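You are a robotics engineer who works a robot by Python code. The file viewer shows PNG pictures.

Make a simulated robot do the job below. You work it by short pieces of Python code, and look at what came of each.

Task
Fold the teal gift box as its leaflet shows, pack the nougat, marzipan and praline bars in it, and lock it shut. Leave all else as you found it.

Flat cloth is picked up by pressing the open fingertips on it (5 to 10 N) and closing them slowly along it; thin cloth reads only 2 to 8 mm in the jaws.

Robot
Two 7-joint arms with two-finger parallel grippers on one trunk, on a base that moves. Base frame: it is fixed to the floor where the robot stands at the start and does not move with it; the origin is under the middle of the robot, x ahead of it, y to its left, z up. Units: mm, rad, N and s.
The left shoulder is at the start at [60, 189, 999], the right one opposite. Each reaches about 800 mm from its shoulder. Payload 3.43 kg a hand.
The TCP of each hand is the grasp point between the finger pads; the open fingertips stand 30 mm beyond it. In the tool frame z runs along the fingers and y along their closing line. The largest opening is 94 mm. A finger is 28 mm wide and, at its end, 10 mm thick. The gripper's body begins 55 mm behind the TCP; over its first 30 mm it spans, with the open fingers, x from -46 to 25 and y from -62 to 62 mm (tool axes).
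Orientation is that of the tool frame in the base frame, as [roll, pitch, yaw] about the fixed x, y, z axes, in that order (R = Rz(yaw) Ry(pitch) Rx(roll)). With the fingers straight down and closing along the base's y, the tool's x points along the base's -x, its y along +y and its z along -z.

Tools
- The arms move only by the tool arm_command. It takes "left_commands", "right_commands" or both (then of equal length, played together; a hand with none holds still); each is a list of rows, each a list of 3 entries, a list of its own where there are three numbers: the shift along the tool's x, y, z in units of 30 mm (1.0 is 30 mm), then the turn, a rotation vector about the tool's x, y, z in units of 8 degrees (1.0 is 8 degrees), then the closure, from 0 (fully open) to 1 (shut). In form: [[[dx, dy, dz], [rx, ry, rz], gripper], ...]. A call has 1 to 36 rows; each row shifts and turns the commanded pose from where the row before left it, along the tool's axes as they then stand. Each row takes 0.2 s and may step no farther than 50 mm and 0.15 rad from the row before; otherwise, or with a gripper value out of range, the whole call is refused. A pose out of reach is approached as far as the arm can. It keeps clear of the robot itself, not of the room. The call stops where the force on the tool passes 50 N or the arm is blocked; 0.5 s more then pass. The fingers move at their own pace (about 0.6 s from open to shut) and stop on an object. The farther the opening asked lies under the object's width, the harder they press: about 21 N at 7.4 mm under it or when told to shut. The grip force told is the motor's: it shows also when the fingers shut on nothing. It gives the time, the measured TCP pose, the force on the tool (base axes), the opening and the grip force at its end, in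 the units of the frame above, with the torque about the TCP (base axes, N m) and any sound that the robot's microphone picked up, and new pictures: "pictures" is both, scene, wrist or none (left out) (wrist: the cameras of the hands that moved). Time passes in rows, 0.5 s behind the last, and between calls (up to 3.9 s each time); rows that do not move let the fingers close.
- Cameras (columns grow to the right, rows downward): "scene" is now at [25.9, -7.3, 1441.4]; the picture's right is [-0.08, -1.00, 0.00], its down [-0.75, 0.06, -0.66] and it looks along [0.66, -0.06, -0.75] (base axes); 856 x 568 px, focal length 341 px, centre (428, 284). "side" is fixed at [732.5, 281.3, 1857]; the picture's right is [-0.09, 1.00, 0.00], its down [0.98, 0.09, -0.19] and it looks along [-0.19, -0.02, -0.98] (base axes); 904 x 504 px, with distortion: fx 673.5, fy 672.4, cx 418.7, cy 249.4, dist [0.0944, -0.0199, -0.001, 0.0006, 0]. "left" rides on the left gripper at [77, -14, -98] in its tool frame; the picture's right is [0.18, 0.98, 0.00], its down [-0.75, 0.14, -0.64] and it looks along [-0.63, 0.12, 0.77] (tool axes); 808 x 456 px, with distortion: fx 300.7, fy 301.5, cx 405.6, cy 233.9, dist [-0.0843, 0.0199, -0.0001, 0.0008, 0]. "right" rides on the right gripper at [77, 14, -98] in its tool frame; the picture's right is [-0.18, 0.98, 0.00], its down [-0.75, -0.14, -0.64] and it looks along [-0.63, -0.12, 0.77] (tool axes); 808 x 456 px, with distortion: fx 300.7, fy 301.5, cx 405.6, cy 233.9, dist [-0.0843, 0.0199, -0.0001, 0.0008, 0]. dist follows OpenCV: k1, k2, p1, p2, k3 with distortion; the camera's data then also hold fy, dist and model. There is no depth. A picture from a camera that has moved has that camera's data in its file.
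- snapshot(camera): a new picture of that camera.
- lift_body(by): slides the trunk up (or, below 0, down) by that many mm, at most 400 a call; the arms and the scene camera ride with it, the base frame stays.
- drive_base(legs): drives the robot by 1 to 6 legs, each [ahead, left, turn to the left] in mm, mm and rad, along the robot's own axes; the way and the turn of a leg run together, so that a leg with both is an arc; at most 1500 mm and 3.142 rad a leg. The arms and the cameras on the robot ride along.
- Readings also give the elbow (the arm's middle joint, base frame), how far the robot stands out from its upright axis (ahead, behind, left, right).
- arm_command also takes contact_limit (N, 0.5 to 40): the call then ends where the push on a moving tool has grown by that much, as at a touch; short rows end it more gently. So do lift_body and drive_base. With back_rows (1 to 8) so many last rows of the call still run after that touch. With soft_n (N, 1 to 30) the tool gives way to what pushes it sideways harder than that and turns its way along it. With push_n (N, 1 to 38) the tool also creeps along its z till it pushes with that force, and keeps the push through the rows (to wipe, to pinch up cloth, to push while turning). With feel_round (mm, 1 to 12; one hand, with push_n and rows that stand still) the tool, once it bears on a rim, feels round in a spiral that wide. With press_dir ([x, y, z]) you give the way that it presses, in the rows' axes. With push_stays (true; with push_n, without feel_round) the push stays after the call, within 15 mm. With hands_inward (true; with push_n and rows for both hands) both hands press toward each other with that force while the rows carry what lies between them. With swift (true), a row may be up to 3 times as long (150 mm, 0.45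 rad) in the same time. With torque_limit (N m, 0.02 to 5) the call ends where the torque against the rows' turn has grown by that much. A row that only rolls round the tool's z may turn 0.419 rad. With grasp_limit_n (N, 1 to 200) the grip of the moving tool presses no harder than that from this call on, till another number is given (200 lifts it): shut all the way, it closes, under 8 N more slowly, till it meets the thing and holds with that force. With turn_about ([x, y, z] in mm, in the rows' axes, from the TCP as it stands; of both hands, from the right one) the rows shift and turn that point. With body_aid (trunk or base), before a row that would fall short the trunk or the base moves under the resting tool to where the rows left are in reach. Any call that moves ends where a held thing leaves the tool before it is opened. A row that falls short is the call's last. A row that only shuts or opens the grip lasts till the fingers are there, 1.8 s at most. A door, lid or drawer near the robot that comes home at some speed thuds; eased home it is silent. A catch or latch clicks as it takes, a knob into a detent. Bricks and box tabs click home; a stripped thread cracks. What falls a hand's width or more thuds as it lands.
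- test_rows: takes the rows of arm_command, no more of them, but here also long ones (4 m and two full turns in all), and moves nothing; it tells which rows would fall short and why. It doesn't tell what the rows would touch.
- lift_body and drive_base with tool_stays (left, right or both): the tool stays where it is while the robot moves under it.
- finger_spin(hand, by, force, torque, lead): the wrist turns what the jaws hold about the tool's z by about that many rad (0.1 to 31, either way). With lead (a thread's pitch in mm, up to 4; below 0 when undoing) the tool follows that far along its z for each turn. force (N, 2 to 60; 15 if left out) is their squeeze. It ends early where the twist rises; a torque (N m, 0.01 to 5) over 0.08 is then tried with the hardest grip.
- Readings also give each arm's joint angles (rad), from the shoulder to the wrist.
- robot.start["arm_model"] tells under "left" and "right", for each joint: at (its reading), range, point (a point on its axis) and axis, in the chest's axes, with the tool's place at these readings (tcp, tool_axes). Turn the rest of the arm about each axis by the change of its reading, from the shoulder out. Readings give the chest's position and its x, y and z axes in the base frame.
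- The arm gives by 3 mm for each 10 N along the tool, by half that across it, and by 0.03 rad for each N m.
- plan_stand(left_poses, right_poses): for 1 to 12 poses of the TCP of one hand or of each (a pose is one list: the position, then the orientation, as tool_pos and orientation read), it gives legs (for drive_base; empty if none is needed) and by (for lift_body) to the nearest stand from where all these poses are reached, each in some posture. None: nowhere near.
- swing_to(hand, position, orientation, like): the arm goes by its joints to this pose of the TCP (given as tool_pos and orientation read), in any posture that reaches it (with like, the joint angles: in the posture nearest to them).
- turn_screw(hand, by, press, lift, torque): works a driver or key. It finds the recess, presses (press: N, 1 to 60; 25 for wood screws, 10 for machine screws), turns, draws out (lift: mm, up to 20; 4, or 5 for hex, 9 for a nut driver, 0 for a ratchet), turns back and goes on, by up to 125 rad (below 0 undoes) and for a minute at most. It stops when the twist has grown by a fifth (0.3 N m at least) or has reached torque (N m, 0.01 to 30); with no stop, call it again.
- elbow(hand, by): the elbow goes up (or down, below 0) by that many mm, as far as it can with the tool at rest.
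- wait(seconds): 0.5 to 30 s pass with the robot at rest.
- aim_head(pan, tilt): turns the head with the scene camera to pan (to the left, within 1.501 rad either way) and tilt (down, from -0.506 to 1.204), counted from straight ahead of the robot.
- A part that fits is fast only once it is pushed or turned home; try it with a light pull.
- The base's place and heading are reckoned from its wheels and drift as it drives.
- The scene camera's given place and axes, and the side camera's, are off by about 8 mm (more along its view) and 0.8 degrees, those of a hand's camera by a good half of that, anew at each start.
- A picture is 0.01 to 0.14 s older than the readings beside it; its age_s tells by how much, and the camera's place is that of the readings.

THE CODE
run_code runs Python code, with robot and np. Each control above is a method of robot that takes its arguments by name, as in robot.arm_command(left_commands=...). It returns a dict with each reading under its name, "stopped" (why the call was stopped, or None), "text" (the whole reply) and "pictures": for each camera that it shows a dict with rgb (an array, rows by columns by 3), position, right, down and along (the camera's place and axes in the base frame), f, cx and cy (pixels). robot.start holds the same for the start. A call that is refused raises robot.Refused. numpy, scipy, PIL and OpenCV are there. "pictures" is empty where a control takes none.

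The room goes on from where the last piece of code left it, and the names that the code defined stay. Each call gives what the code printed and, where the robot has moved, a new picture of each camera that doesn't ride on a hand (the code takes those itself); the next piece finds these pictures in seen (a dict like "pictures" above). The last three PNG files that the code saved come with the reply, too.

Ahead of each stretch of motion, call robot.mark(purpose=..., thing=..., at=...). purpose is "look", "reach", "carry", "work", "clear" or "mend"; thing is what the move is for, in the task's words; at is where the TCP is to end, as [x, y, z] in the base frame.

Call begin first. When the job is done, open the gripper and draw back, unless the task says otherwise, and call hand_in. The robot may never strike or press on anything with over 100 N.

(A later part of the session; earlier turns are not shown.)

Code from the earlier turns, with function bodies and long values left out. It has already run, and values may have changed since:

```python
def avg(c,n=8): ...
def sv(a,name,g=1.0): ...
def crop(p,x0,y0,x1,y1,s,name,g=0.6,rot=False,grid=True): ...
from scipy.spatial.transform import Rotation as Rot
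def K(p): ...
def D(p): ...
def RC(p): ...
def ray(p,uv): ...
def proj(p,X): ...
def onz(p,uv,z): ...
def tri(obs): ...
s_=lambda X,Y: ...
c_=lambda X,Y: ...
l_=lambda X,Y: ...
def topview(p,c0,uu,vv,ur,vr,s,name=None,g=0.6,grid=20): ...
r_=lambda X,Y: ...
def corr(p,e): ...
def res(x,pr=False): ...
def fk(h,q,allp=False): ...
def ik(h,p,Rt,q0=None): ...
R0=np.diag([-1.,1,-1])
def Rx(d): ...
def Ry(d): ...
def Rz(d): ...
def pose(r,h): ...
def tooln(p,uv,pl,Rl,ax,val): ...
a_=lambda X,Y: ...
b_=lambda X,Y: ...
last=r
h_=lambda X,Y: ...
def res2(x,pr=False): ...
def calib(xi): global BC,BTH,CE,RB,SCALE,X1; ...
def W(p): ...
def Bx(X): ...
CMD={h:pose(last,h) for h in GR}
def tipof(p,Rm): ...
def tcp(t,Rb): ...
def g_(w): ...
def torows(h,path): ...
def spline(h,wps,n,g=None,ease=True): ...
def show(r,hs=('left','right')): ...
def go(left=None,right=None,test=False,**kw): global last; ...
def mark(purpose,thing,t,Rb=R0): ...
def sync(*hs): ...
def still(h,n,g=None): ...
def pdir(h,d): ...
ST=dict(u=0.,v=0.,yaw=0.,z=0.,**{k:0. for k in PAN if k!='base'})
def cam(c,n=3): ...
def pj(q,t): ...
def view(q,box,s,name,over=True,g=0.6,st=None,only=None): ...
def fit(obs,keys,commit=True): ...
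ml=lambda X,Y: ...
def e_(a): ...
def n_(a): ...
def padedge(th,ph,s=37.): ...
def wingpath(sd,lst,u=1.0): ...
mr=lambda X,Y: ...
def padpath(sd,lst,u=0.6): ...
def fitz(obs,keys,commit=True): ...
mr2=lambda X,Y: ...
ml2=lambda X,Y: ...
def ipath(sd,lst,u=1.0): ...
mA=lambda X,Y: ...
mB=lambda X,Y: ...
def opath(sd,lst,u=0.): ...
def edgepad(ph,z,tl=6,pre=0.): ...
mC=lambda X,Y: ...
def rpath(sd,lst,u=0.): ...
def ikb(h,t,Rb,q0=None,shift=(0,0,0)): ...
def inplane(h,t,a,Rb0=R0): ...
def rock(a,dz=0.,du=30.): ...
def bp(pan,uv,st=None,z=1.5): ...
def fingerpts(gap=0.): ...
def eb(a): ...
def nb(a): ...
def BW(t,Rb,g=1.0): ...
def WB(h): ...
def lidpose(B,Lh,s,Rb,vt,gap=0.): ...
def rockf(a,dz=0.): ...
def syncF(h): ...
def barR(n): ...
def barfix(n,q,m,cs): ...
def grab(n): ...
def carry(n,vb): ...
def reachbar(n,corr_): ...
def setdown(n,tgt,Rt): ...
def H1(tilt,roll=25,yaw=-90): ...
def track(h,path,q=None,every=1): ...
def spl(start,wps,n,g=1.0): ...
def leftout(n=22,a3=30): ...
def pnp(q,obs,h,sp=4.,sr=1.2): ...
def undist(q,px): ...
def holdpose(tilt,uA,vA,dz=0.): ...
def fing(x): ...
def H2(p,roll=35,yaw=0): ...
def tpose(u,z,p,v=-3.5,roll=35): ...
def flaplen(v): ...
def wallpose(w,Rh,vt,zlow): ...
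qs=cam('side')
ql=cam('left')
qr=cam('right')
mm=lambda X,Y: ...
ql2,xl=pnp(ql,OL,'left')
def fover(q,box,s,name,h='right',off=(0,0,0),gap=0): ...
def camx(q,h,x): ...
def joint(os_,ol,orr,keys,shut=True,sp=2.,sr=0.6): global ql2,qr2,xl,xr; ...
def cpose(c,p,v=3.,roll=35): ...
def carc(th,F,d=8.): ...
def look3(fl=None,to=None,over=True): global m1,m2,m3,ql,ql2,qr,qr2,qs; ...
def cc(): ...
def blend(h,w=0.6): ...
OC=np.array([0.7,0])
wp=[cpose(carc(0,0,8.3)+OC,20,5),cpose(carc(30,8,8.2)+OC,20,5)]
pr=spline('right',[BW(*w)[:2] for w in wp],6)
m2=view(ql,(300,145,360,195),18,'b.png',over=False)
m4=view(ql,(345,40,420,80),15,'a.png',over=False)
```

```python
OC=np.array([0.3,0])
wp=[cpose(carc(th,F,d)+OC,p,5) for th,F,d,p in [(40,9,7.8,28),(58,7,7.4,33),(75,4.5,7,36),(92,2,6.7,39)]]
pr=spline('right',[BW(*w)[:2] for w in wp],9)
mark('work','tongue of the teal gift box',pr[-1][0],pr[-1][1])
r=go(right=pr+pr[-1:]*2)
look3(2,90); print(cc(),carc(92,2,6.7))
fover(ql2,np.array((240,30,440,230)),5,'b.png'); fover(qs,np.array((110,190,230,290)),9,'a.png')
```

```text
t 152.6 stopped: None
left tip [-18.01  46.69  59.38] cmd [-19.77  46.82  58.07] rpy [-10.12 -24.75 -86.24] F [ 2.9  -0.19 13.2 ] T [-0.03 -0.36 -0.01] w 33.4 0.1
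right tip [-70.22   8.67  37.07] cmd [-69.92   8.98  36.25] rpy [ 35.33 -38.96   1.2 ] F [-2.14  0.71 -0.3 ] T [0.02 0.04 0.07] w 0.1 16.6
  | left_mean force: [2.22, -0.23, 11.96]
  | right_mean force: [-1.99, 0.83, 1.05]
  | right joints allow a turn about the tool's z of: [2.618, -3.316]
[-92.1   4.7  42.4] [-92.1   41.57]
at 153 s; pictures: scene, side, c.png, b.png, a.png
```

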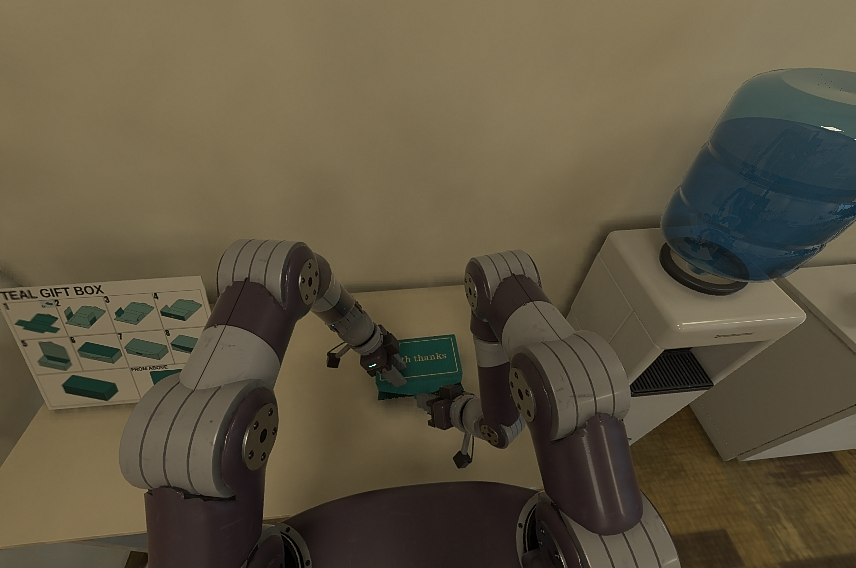

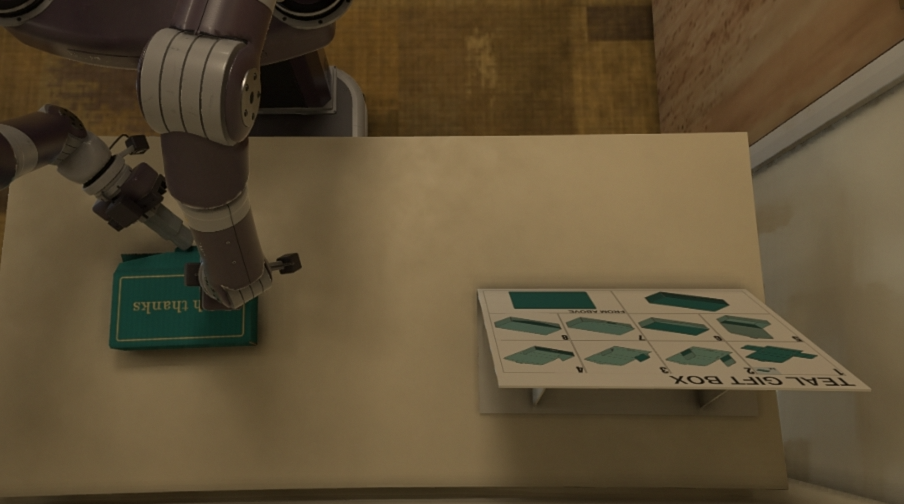

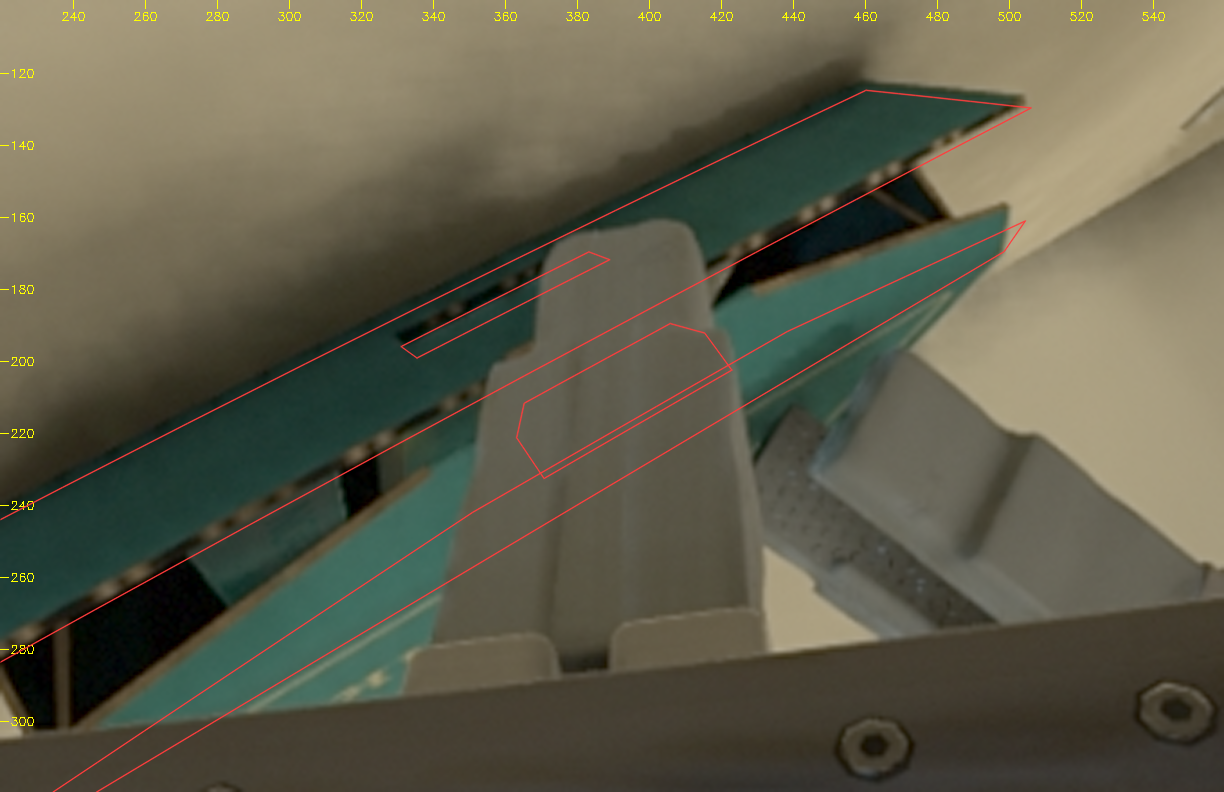

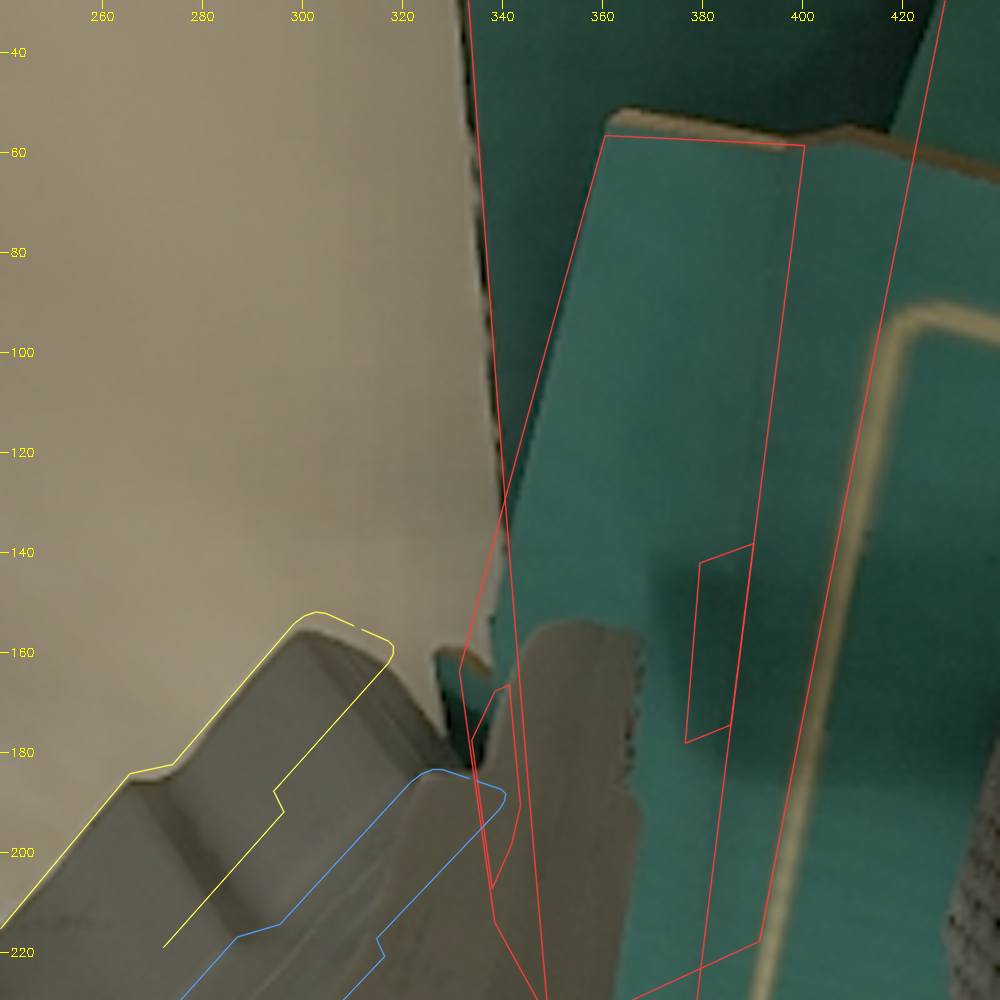

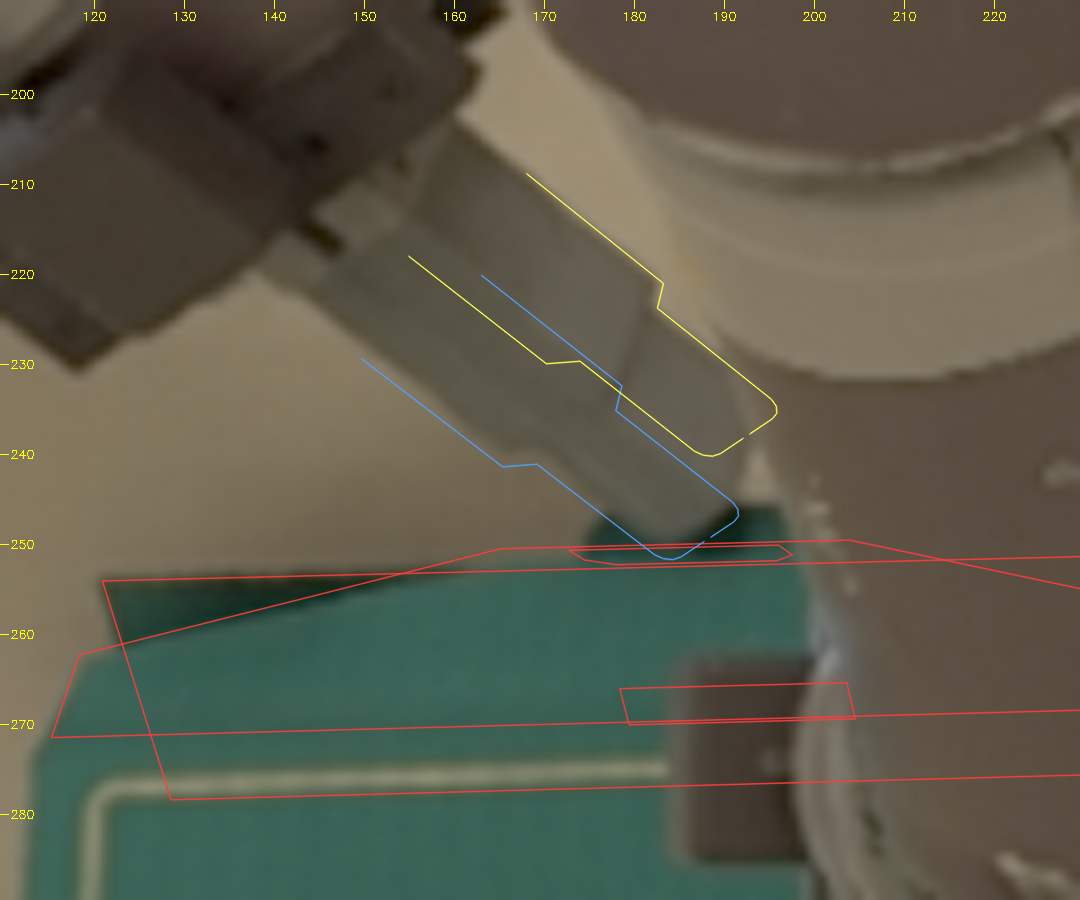

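```python
fitz([(ql2,'flap',(232,97),0,m2(607,123)),(ql2,'tongue',(260.1,13.5),0,m2(433,654)),(ql2,'tongue',(256,17.4),1.5,m2(465,648)),(ql2,'tongue',(248.6,17.4),0,m2(486,678))],['flap','tongue'])
blend('right',0.3); OC=np.array([0.3,-0.3])
wp=[cpose(carc(th,F,d)+OC,39,5) for th,F,d in [(42,25,8.7),(60,24.5,8.4),(80,22,8)]]
pr=spline('right',[BW(*w)[:2] for w in wp],8)
mark('work','tongue of the teal gift box',pr[-1][0],pr[-1][1])
r=go(right=pr+pr[-1:]*2)
look3(22,58); print(cc(),carc(80,22,8))
fover(ql2,np.array((240,30,440,230)),5,'b.png'); fover(qs,np.array((110,190,230,290)),9,'a.png')
```

```text
{'flap': 16.41, 'tongue': 16.04} res [ 2.2 -0.7  0.3 -0.2 -0.4 -0.1  1.2  3. ]
t 154.7 stopped: None
left tip [-17.48  46.78  58.86] cmd [-19.77  46.82  58.07] rpy [-10.   -24.69 -86.41] F [ 2.74  1.34 11.9 ] T [ 0.04 -0.33 -0.01] w 33.3 1.0
right tip [-71.19   8.15  27.29] cmd [-69.28   8.99  25.02] rpy [ 35.33 -39.42   1.09] F [-6.76 -2.35  9.4 ] T [ 0.12 -0.16  0.02] w 0.1 16.8
  | left_mean force: [3.2, 0.06, 11.76]
  | right_mean force: [-5.68, -1.79, 9.27]
  | right joints allow a turn about the tool's z of: [2.618, -3.316]
[-93.1   4.2  32.7] [-91.45  30.64]
at 155 s; pictures: scene, side, c.png, b.png, a.png
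```

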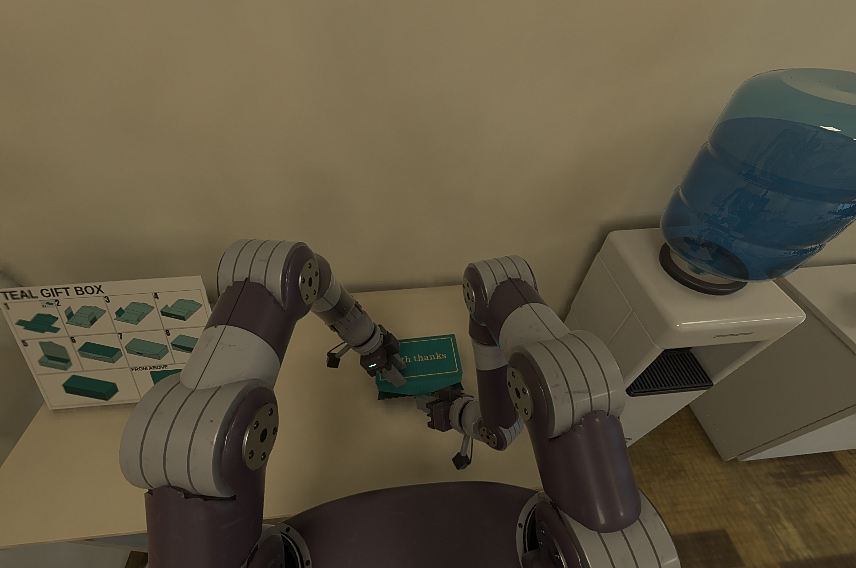

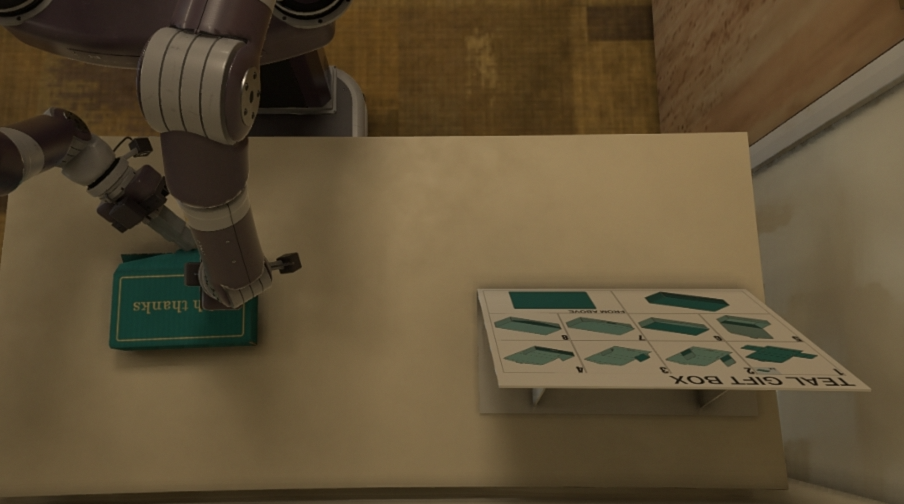

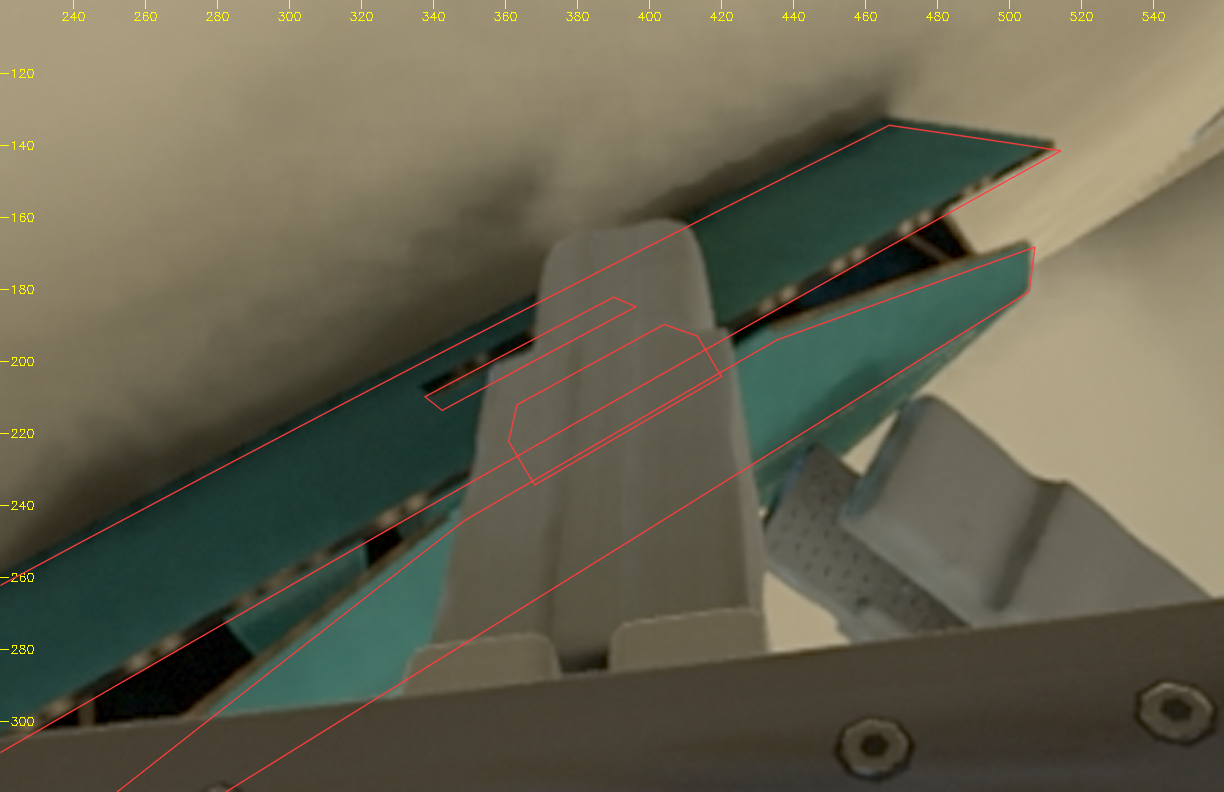

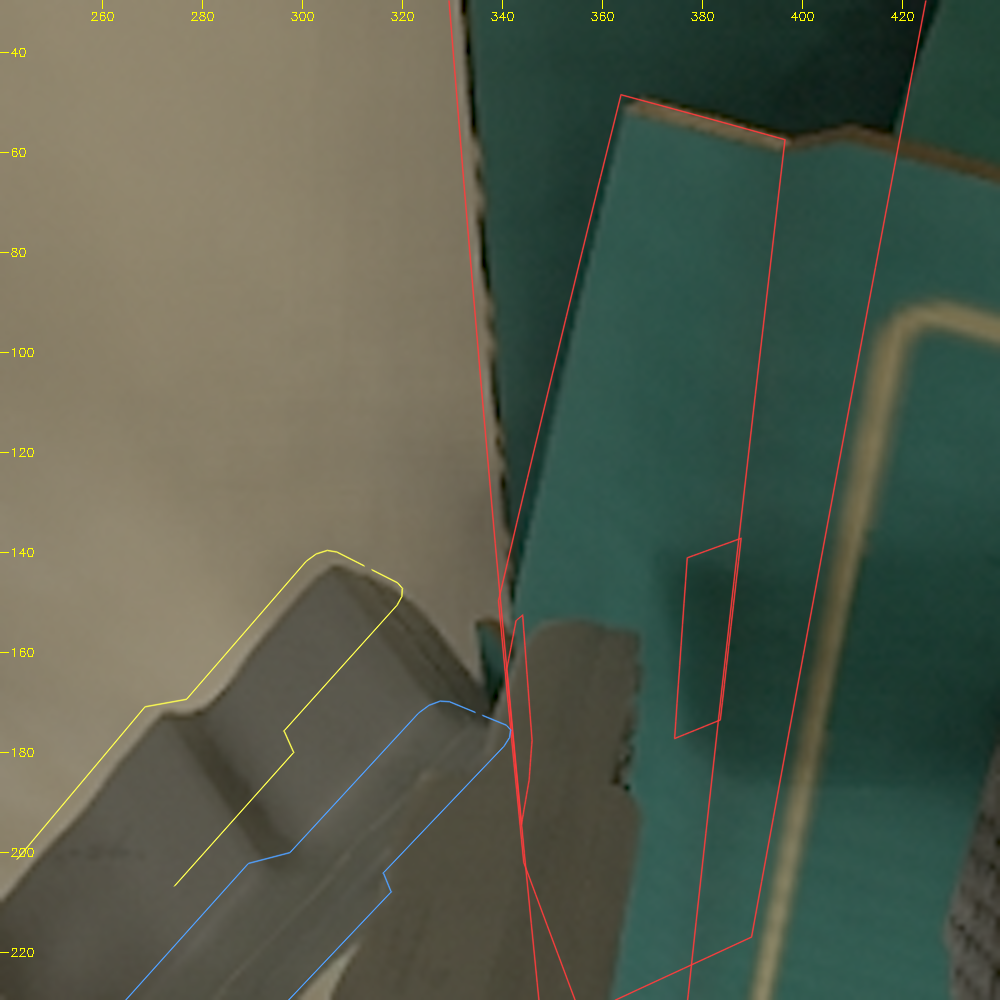

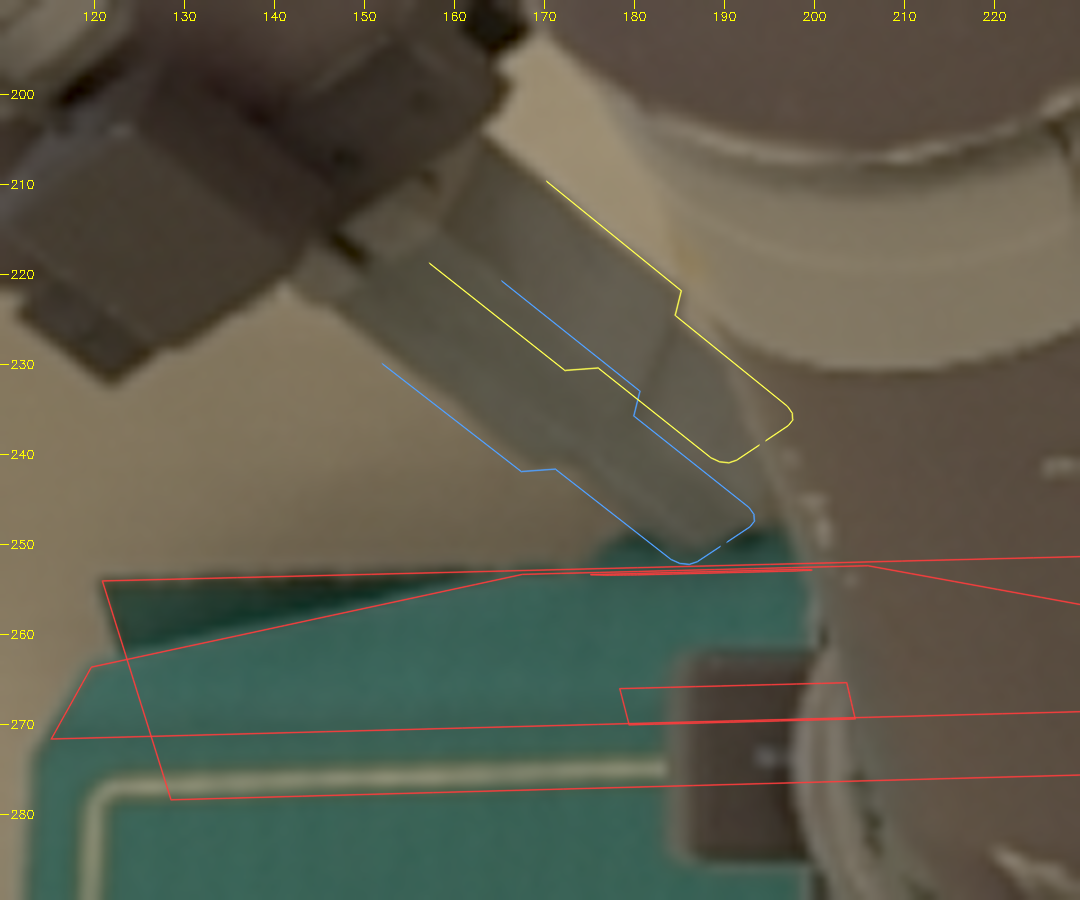

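```python
OC=np.array([1.2,-1.6])
cs=[carc(th,F,d)+OC for th,F,d in [(92,18,7.8),(102,13,7.6),(104,7,7.4)]]; print(np.round(cs,1))
wp=[cpose(c,39,5) for c in cs]
pr=spline('right',[BW(*w)[:2] for w in wp],6)
mark('work','tongue of the teal gift box',pr[-1][0],pr[-1][1])
r=go(right=pr+pr[-1:]*2)
look3(7,97); print(cc())
fover(ql2,np.array((240,30,440,230)),5,'b.png'); fover(qs,np.array((110,190,230,290)),9,'a.png')
```

```text
[[-89.4  30.5]
 [-88.7  32.8]
 [-89.   36.1]]
t 157.0 stopped: None
left tip [-17.35  46.38  59.04] cmd [-19.77  46.82  58.07] rpy [ -9.95 -24.64 -86.18] F [ 2.85  0.32 10.9 ] T [ 0.04 -0.31  0.03] w 33.3 0.5
right tip [-67.1    8.63  32.14] cmd [-67.16   9.04  30.83] rpy [ 35.21 -38.96   1.26] F [-2.08 -0.7   0.2 ] T [0.02 0.03 0.03] w 0.1 16.0
  | left_mean force: [3.14, 1.16, 11.82]
  | right_mean force: [-1.75, -1.03, 0.07]
  | right joints allow a turn about the tool's z of: [2.618, -3.316]
[-89.    4.6  37.5]
at 157 s; pictures: scene, side, c.png, b.png, a.png
```

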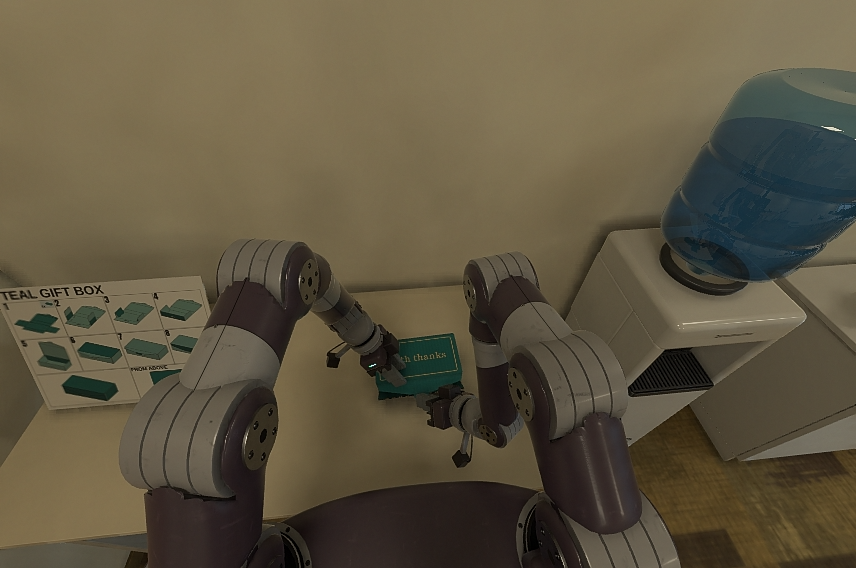

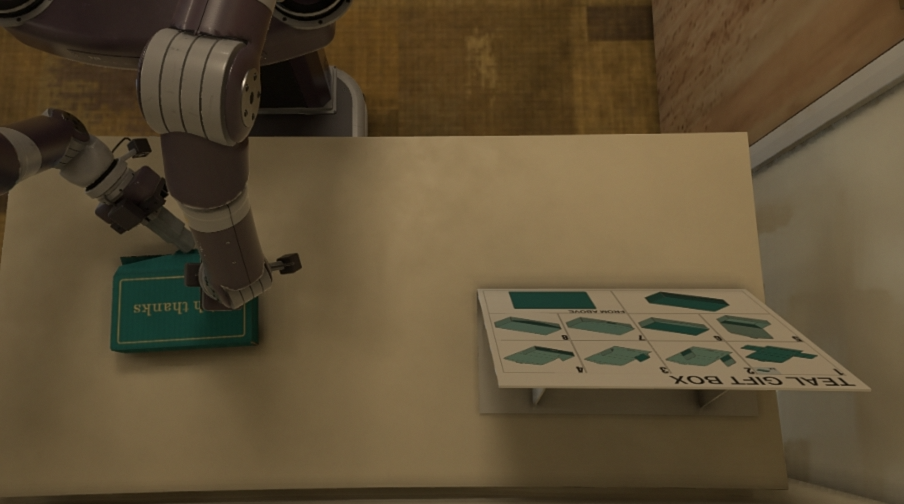

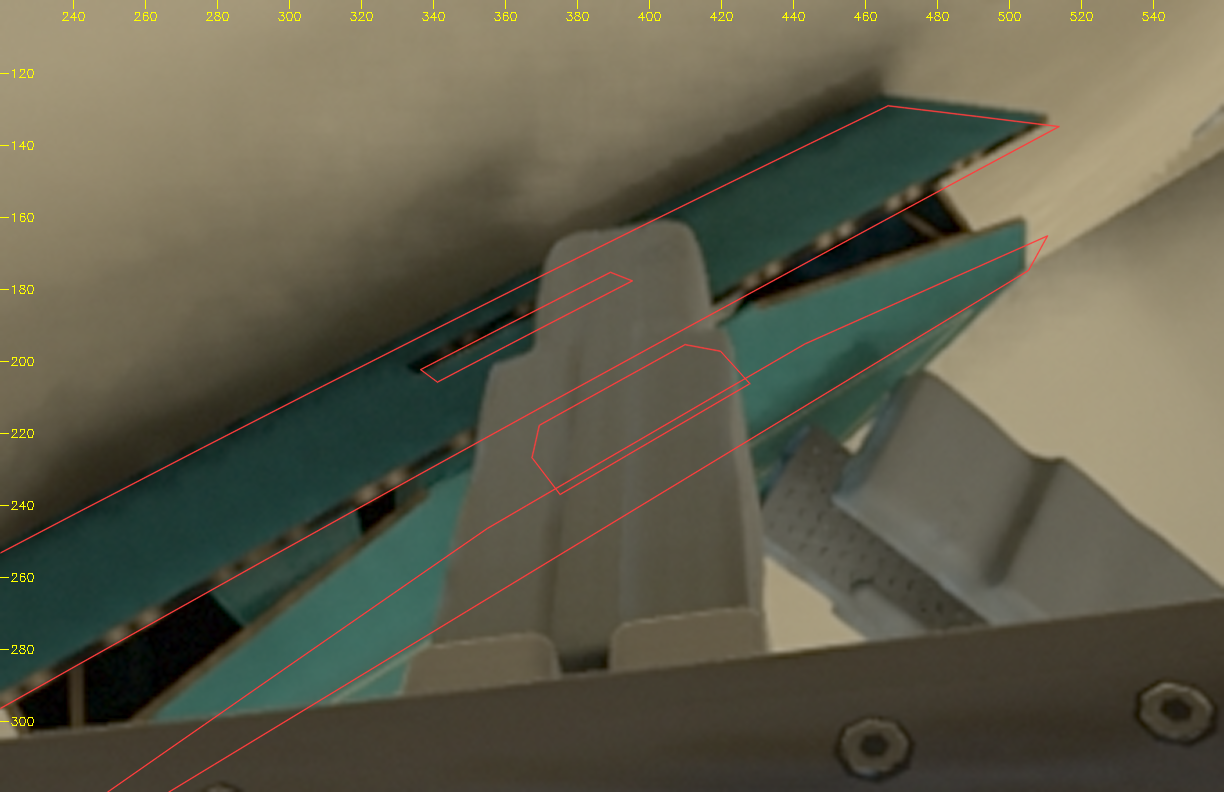

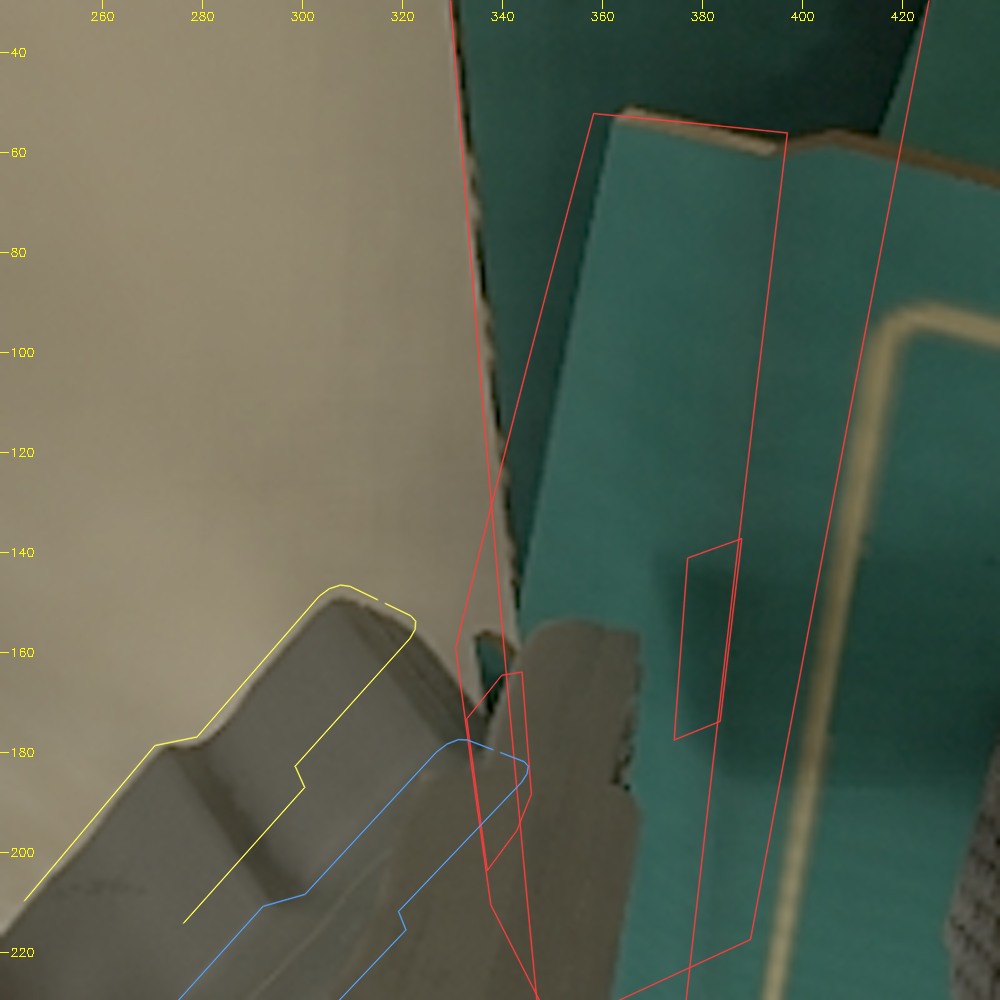

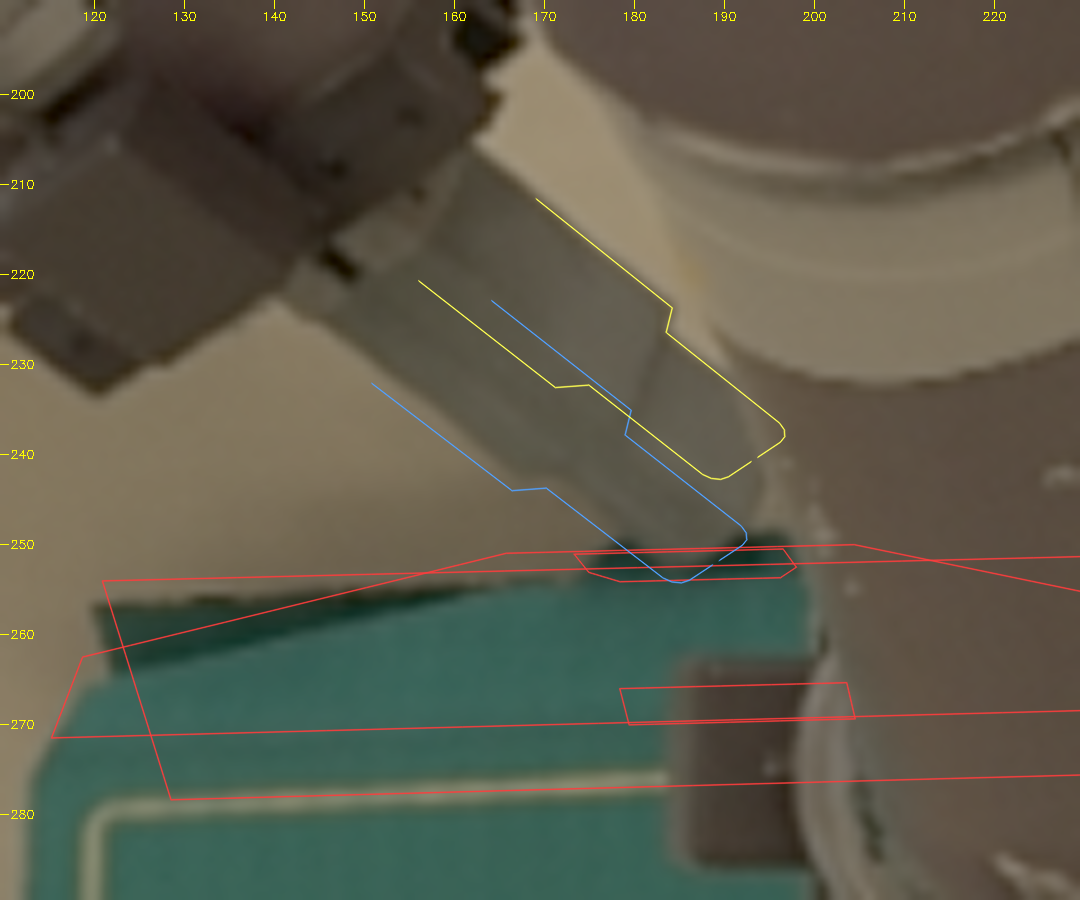

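```python
m1=view(qs,(80,220,280,370),6,'a.png',over=False)
m2=view(ql,(300,0,720,220),3.1,'b.png',over=False)
m3=view(qr,(180,80,620,340),3,'c.png',over=False)
```

```text
at 157 s; pictures: a.png, b.png, c.png
```

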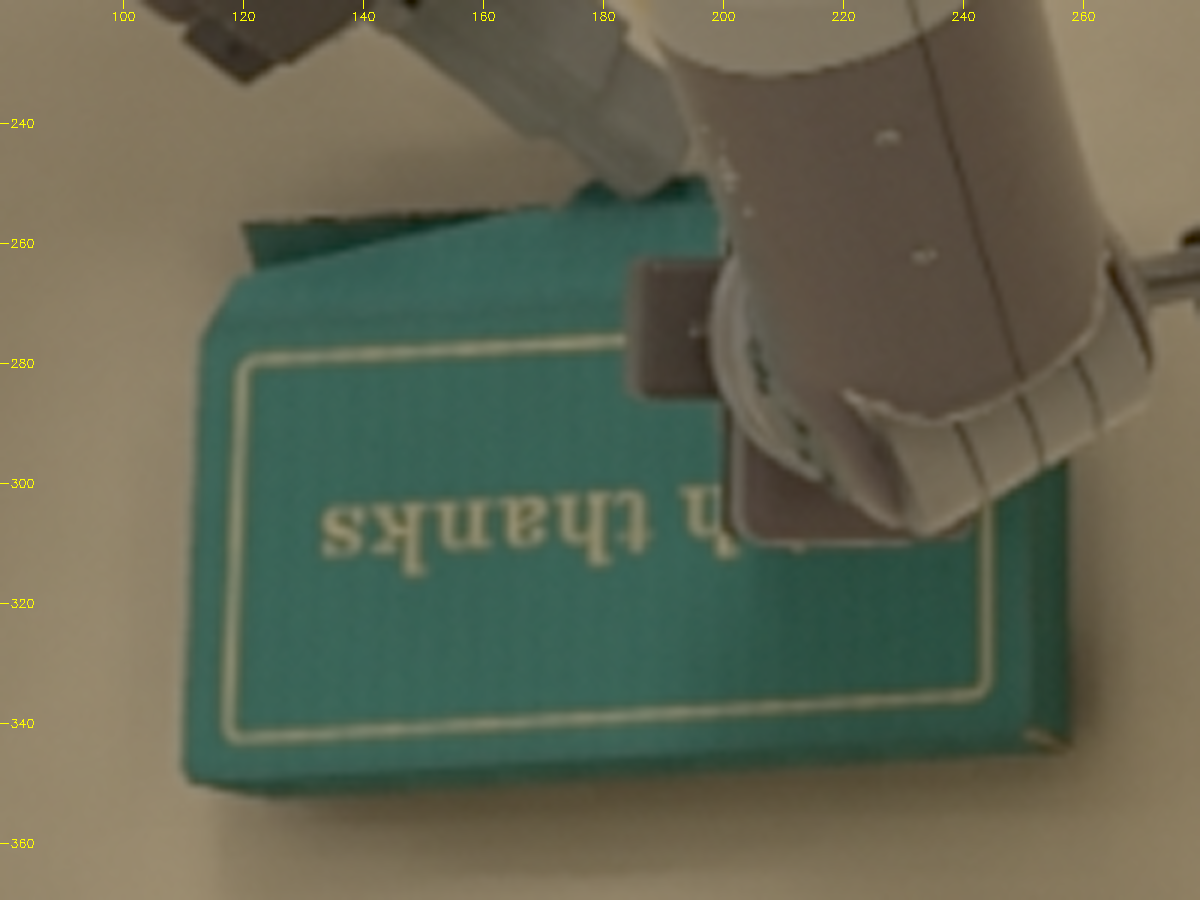

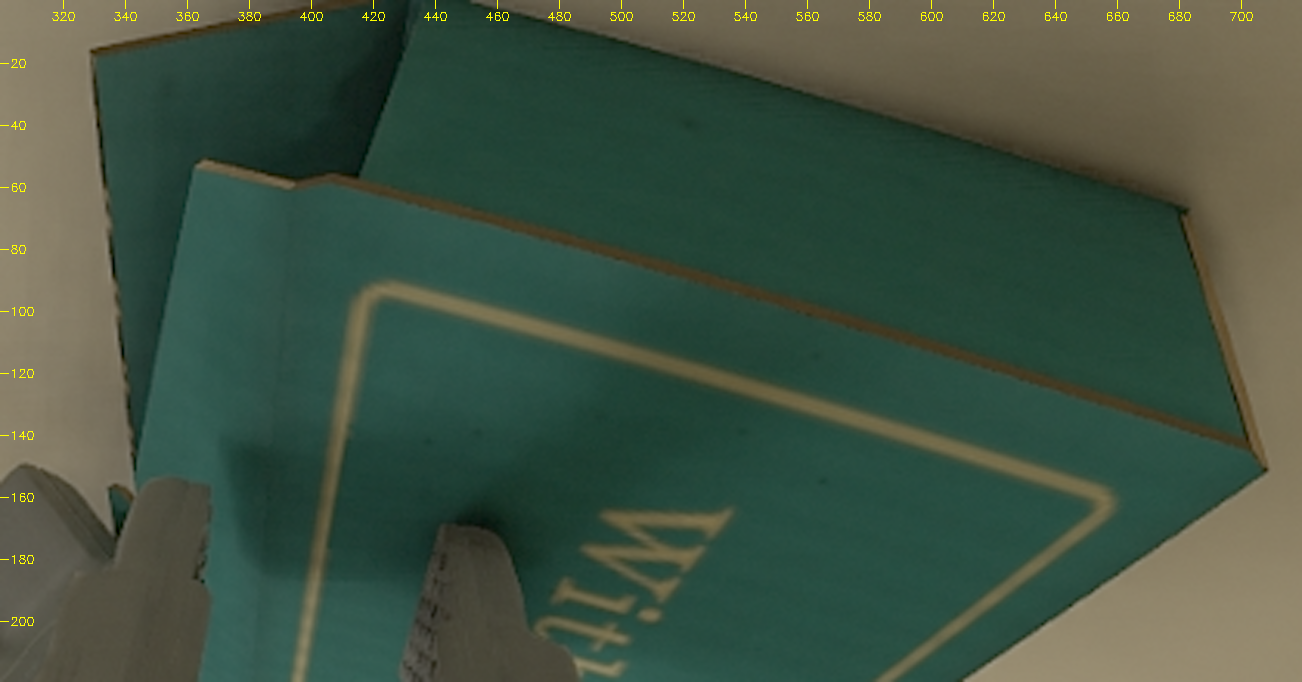

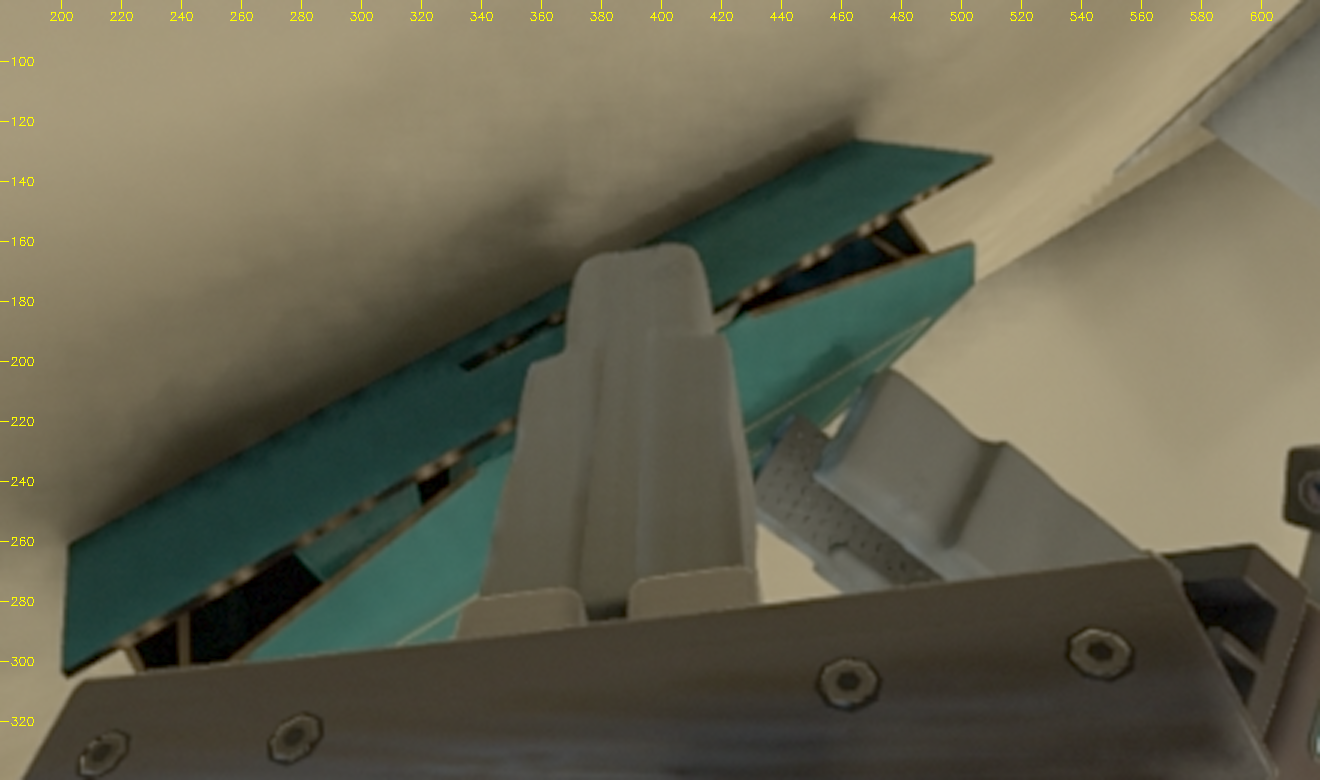

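```python
ST.update(flap=21,tongue=25); XL0=np.array([2.8,-3.6,1.5,-.5,0,.1])
joint([('front',(-101.5,-100.5),0.75,m1(242,225)),('flap',(232,-97),0,m1(238,278)),('tongue',(260.1,-13.5),0,m1(593,180)),('tongue',(260.1,13.5),0,m1(698,175)),('lid',(104.2,-100.5),0,m1(188,784)),('base',(56.2,100.5),0,m1(1070,751)),('base',(56.2,-100.5),0,m1(277,797))],
[('base',(56.2,101),0.75,m2(1189,207)),('back',(104.2,100.5),0,m2(1270,469)),('lid',(214.8,102.3),0,m2(329,183)),('flap',(232,97),0,m2(195,167)),('tongue',(260.1,13.5),0,m2(107,487)),('flap',(217.9,100.5),0,m2(292,191)),('front',(-101.5,100.5),0,m2(89,49))],
[('front',(-101.5,100.5),0.75,m3(993,159)),('front',(-101.5,-100.5),0.75,m3(63,675)),('front',(-55.5,-100.5),0,m3(68,544)),('front',(-55.5,100.5),0,m3(856,139)),('flap',(232,97),0.75,m3(973,243)),('flap',(248.6,29),0.75,m3(752,315)),('flap',(248.6,-29),0.75,m3(474,471)),('flap',(217.9,100.5),0,m3(975,281))],
['u','v','yaw','back','front','flap','tongue'])
def boxc(X): return Rz(-ST['yaw'])@(np.array(X)-[ST['u'],ST['v'],0])
KO=np.array([12.2,0,-4.2])
def kk():
    t,Rb=WB('right'); p=-Rot.from_matrix(Rb@R0.T).as_euler('xyz',degrees=True)[1]; return (t+Ry(-p)@KO).round(1)
print('K',kk(),'hinge',boxc(bp('tongue',(248.6,0),ST,0)),'tip outer',boxc(bp('tongue',(260.1,0),ST,0)),'wall',boxc(bp('front',(-101.5,0),ST,0)))
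for q,box,s,n in ((qs,np.array((150,220,220,270)),16,'a.png'),(ql2,np.array((270,130,370,210)),11,'b.png'),(qr2,np.array((320,130,520,290)),6,'c.png')):
    view(q,tuple(box),s,n,over=True,only=['flap','tongue','front','back']); fover(q,box,s,n)
```

```text
{'u': (33.0, 0.3), 'v': (7.1, 0.2), 'yaw': (2.8, 0.1), 'back': (90.9, 0.4), 'front': (44.3, 0.6), 'flap': (24.0, 1.0), 'tongue': (17.6, 4.1)} xl [ 2.3 -3.1  1.3 -0.5 -0.1  0.1] xr [ 0.3  1.7  1.   0.1  0.4 -0.5] res [-0.2 -0.3 -1.8  0.1  0.4 -0.1  1.  -0.2  0.5  0.  -0.2 -0.1 -0.   0.5 -0.   0.   0.1 -0.2 -1.1  0.7  0.1 -0.9 -0.1  0.2  0.6  0.5  0.4 -0.3 -0.1 -0.1 -0.1
  0.4 -0.6 -0.6 -1.1 -0.7  1.  -0.2 -2.3  1.3  2.4 -0.9  0.7  0.9]
{'A': array([-30.7,  52.3,  49. ]), 'B': array([-66. ,  54.6,  54.5])}
K [-87.8   6.4  36.5] hinge [-87.52  -0.    37.49] tip outer [-96.12  -0.    29.86] wall [-88.94   0.    32.35]
at 157 s; pictures: a.png, b.png, c.png
```

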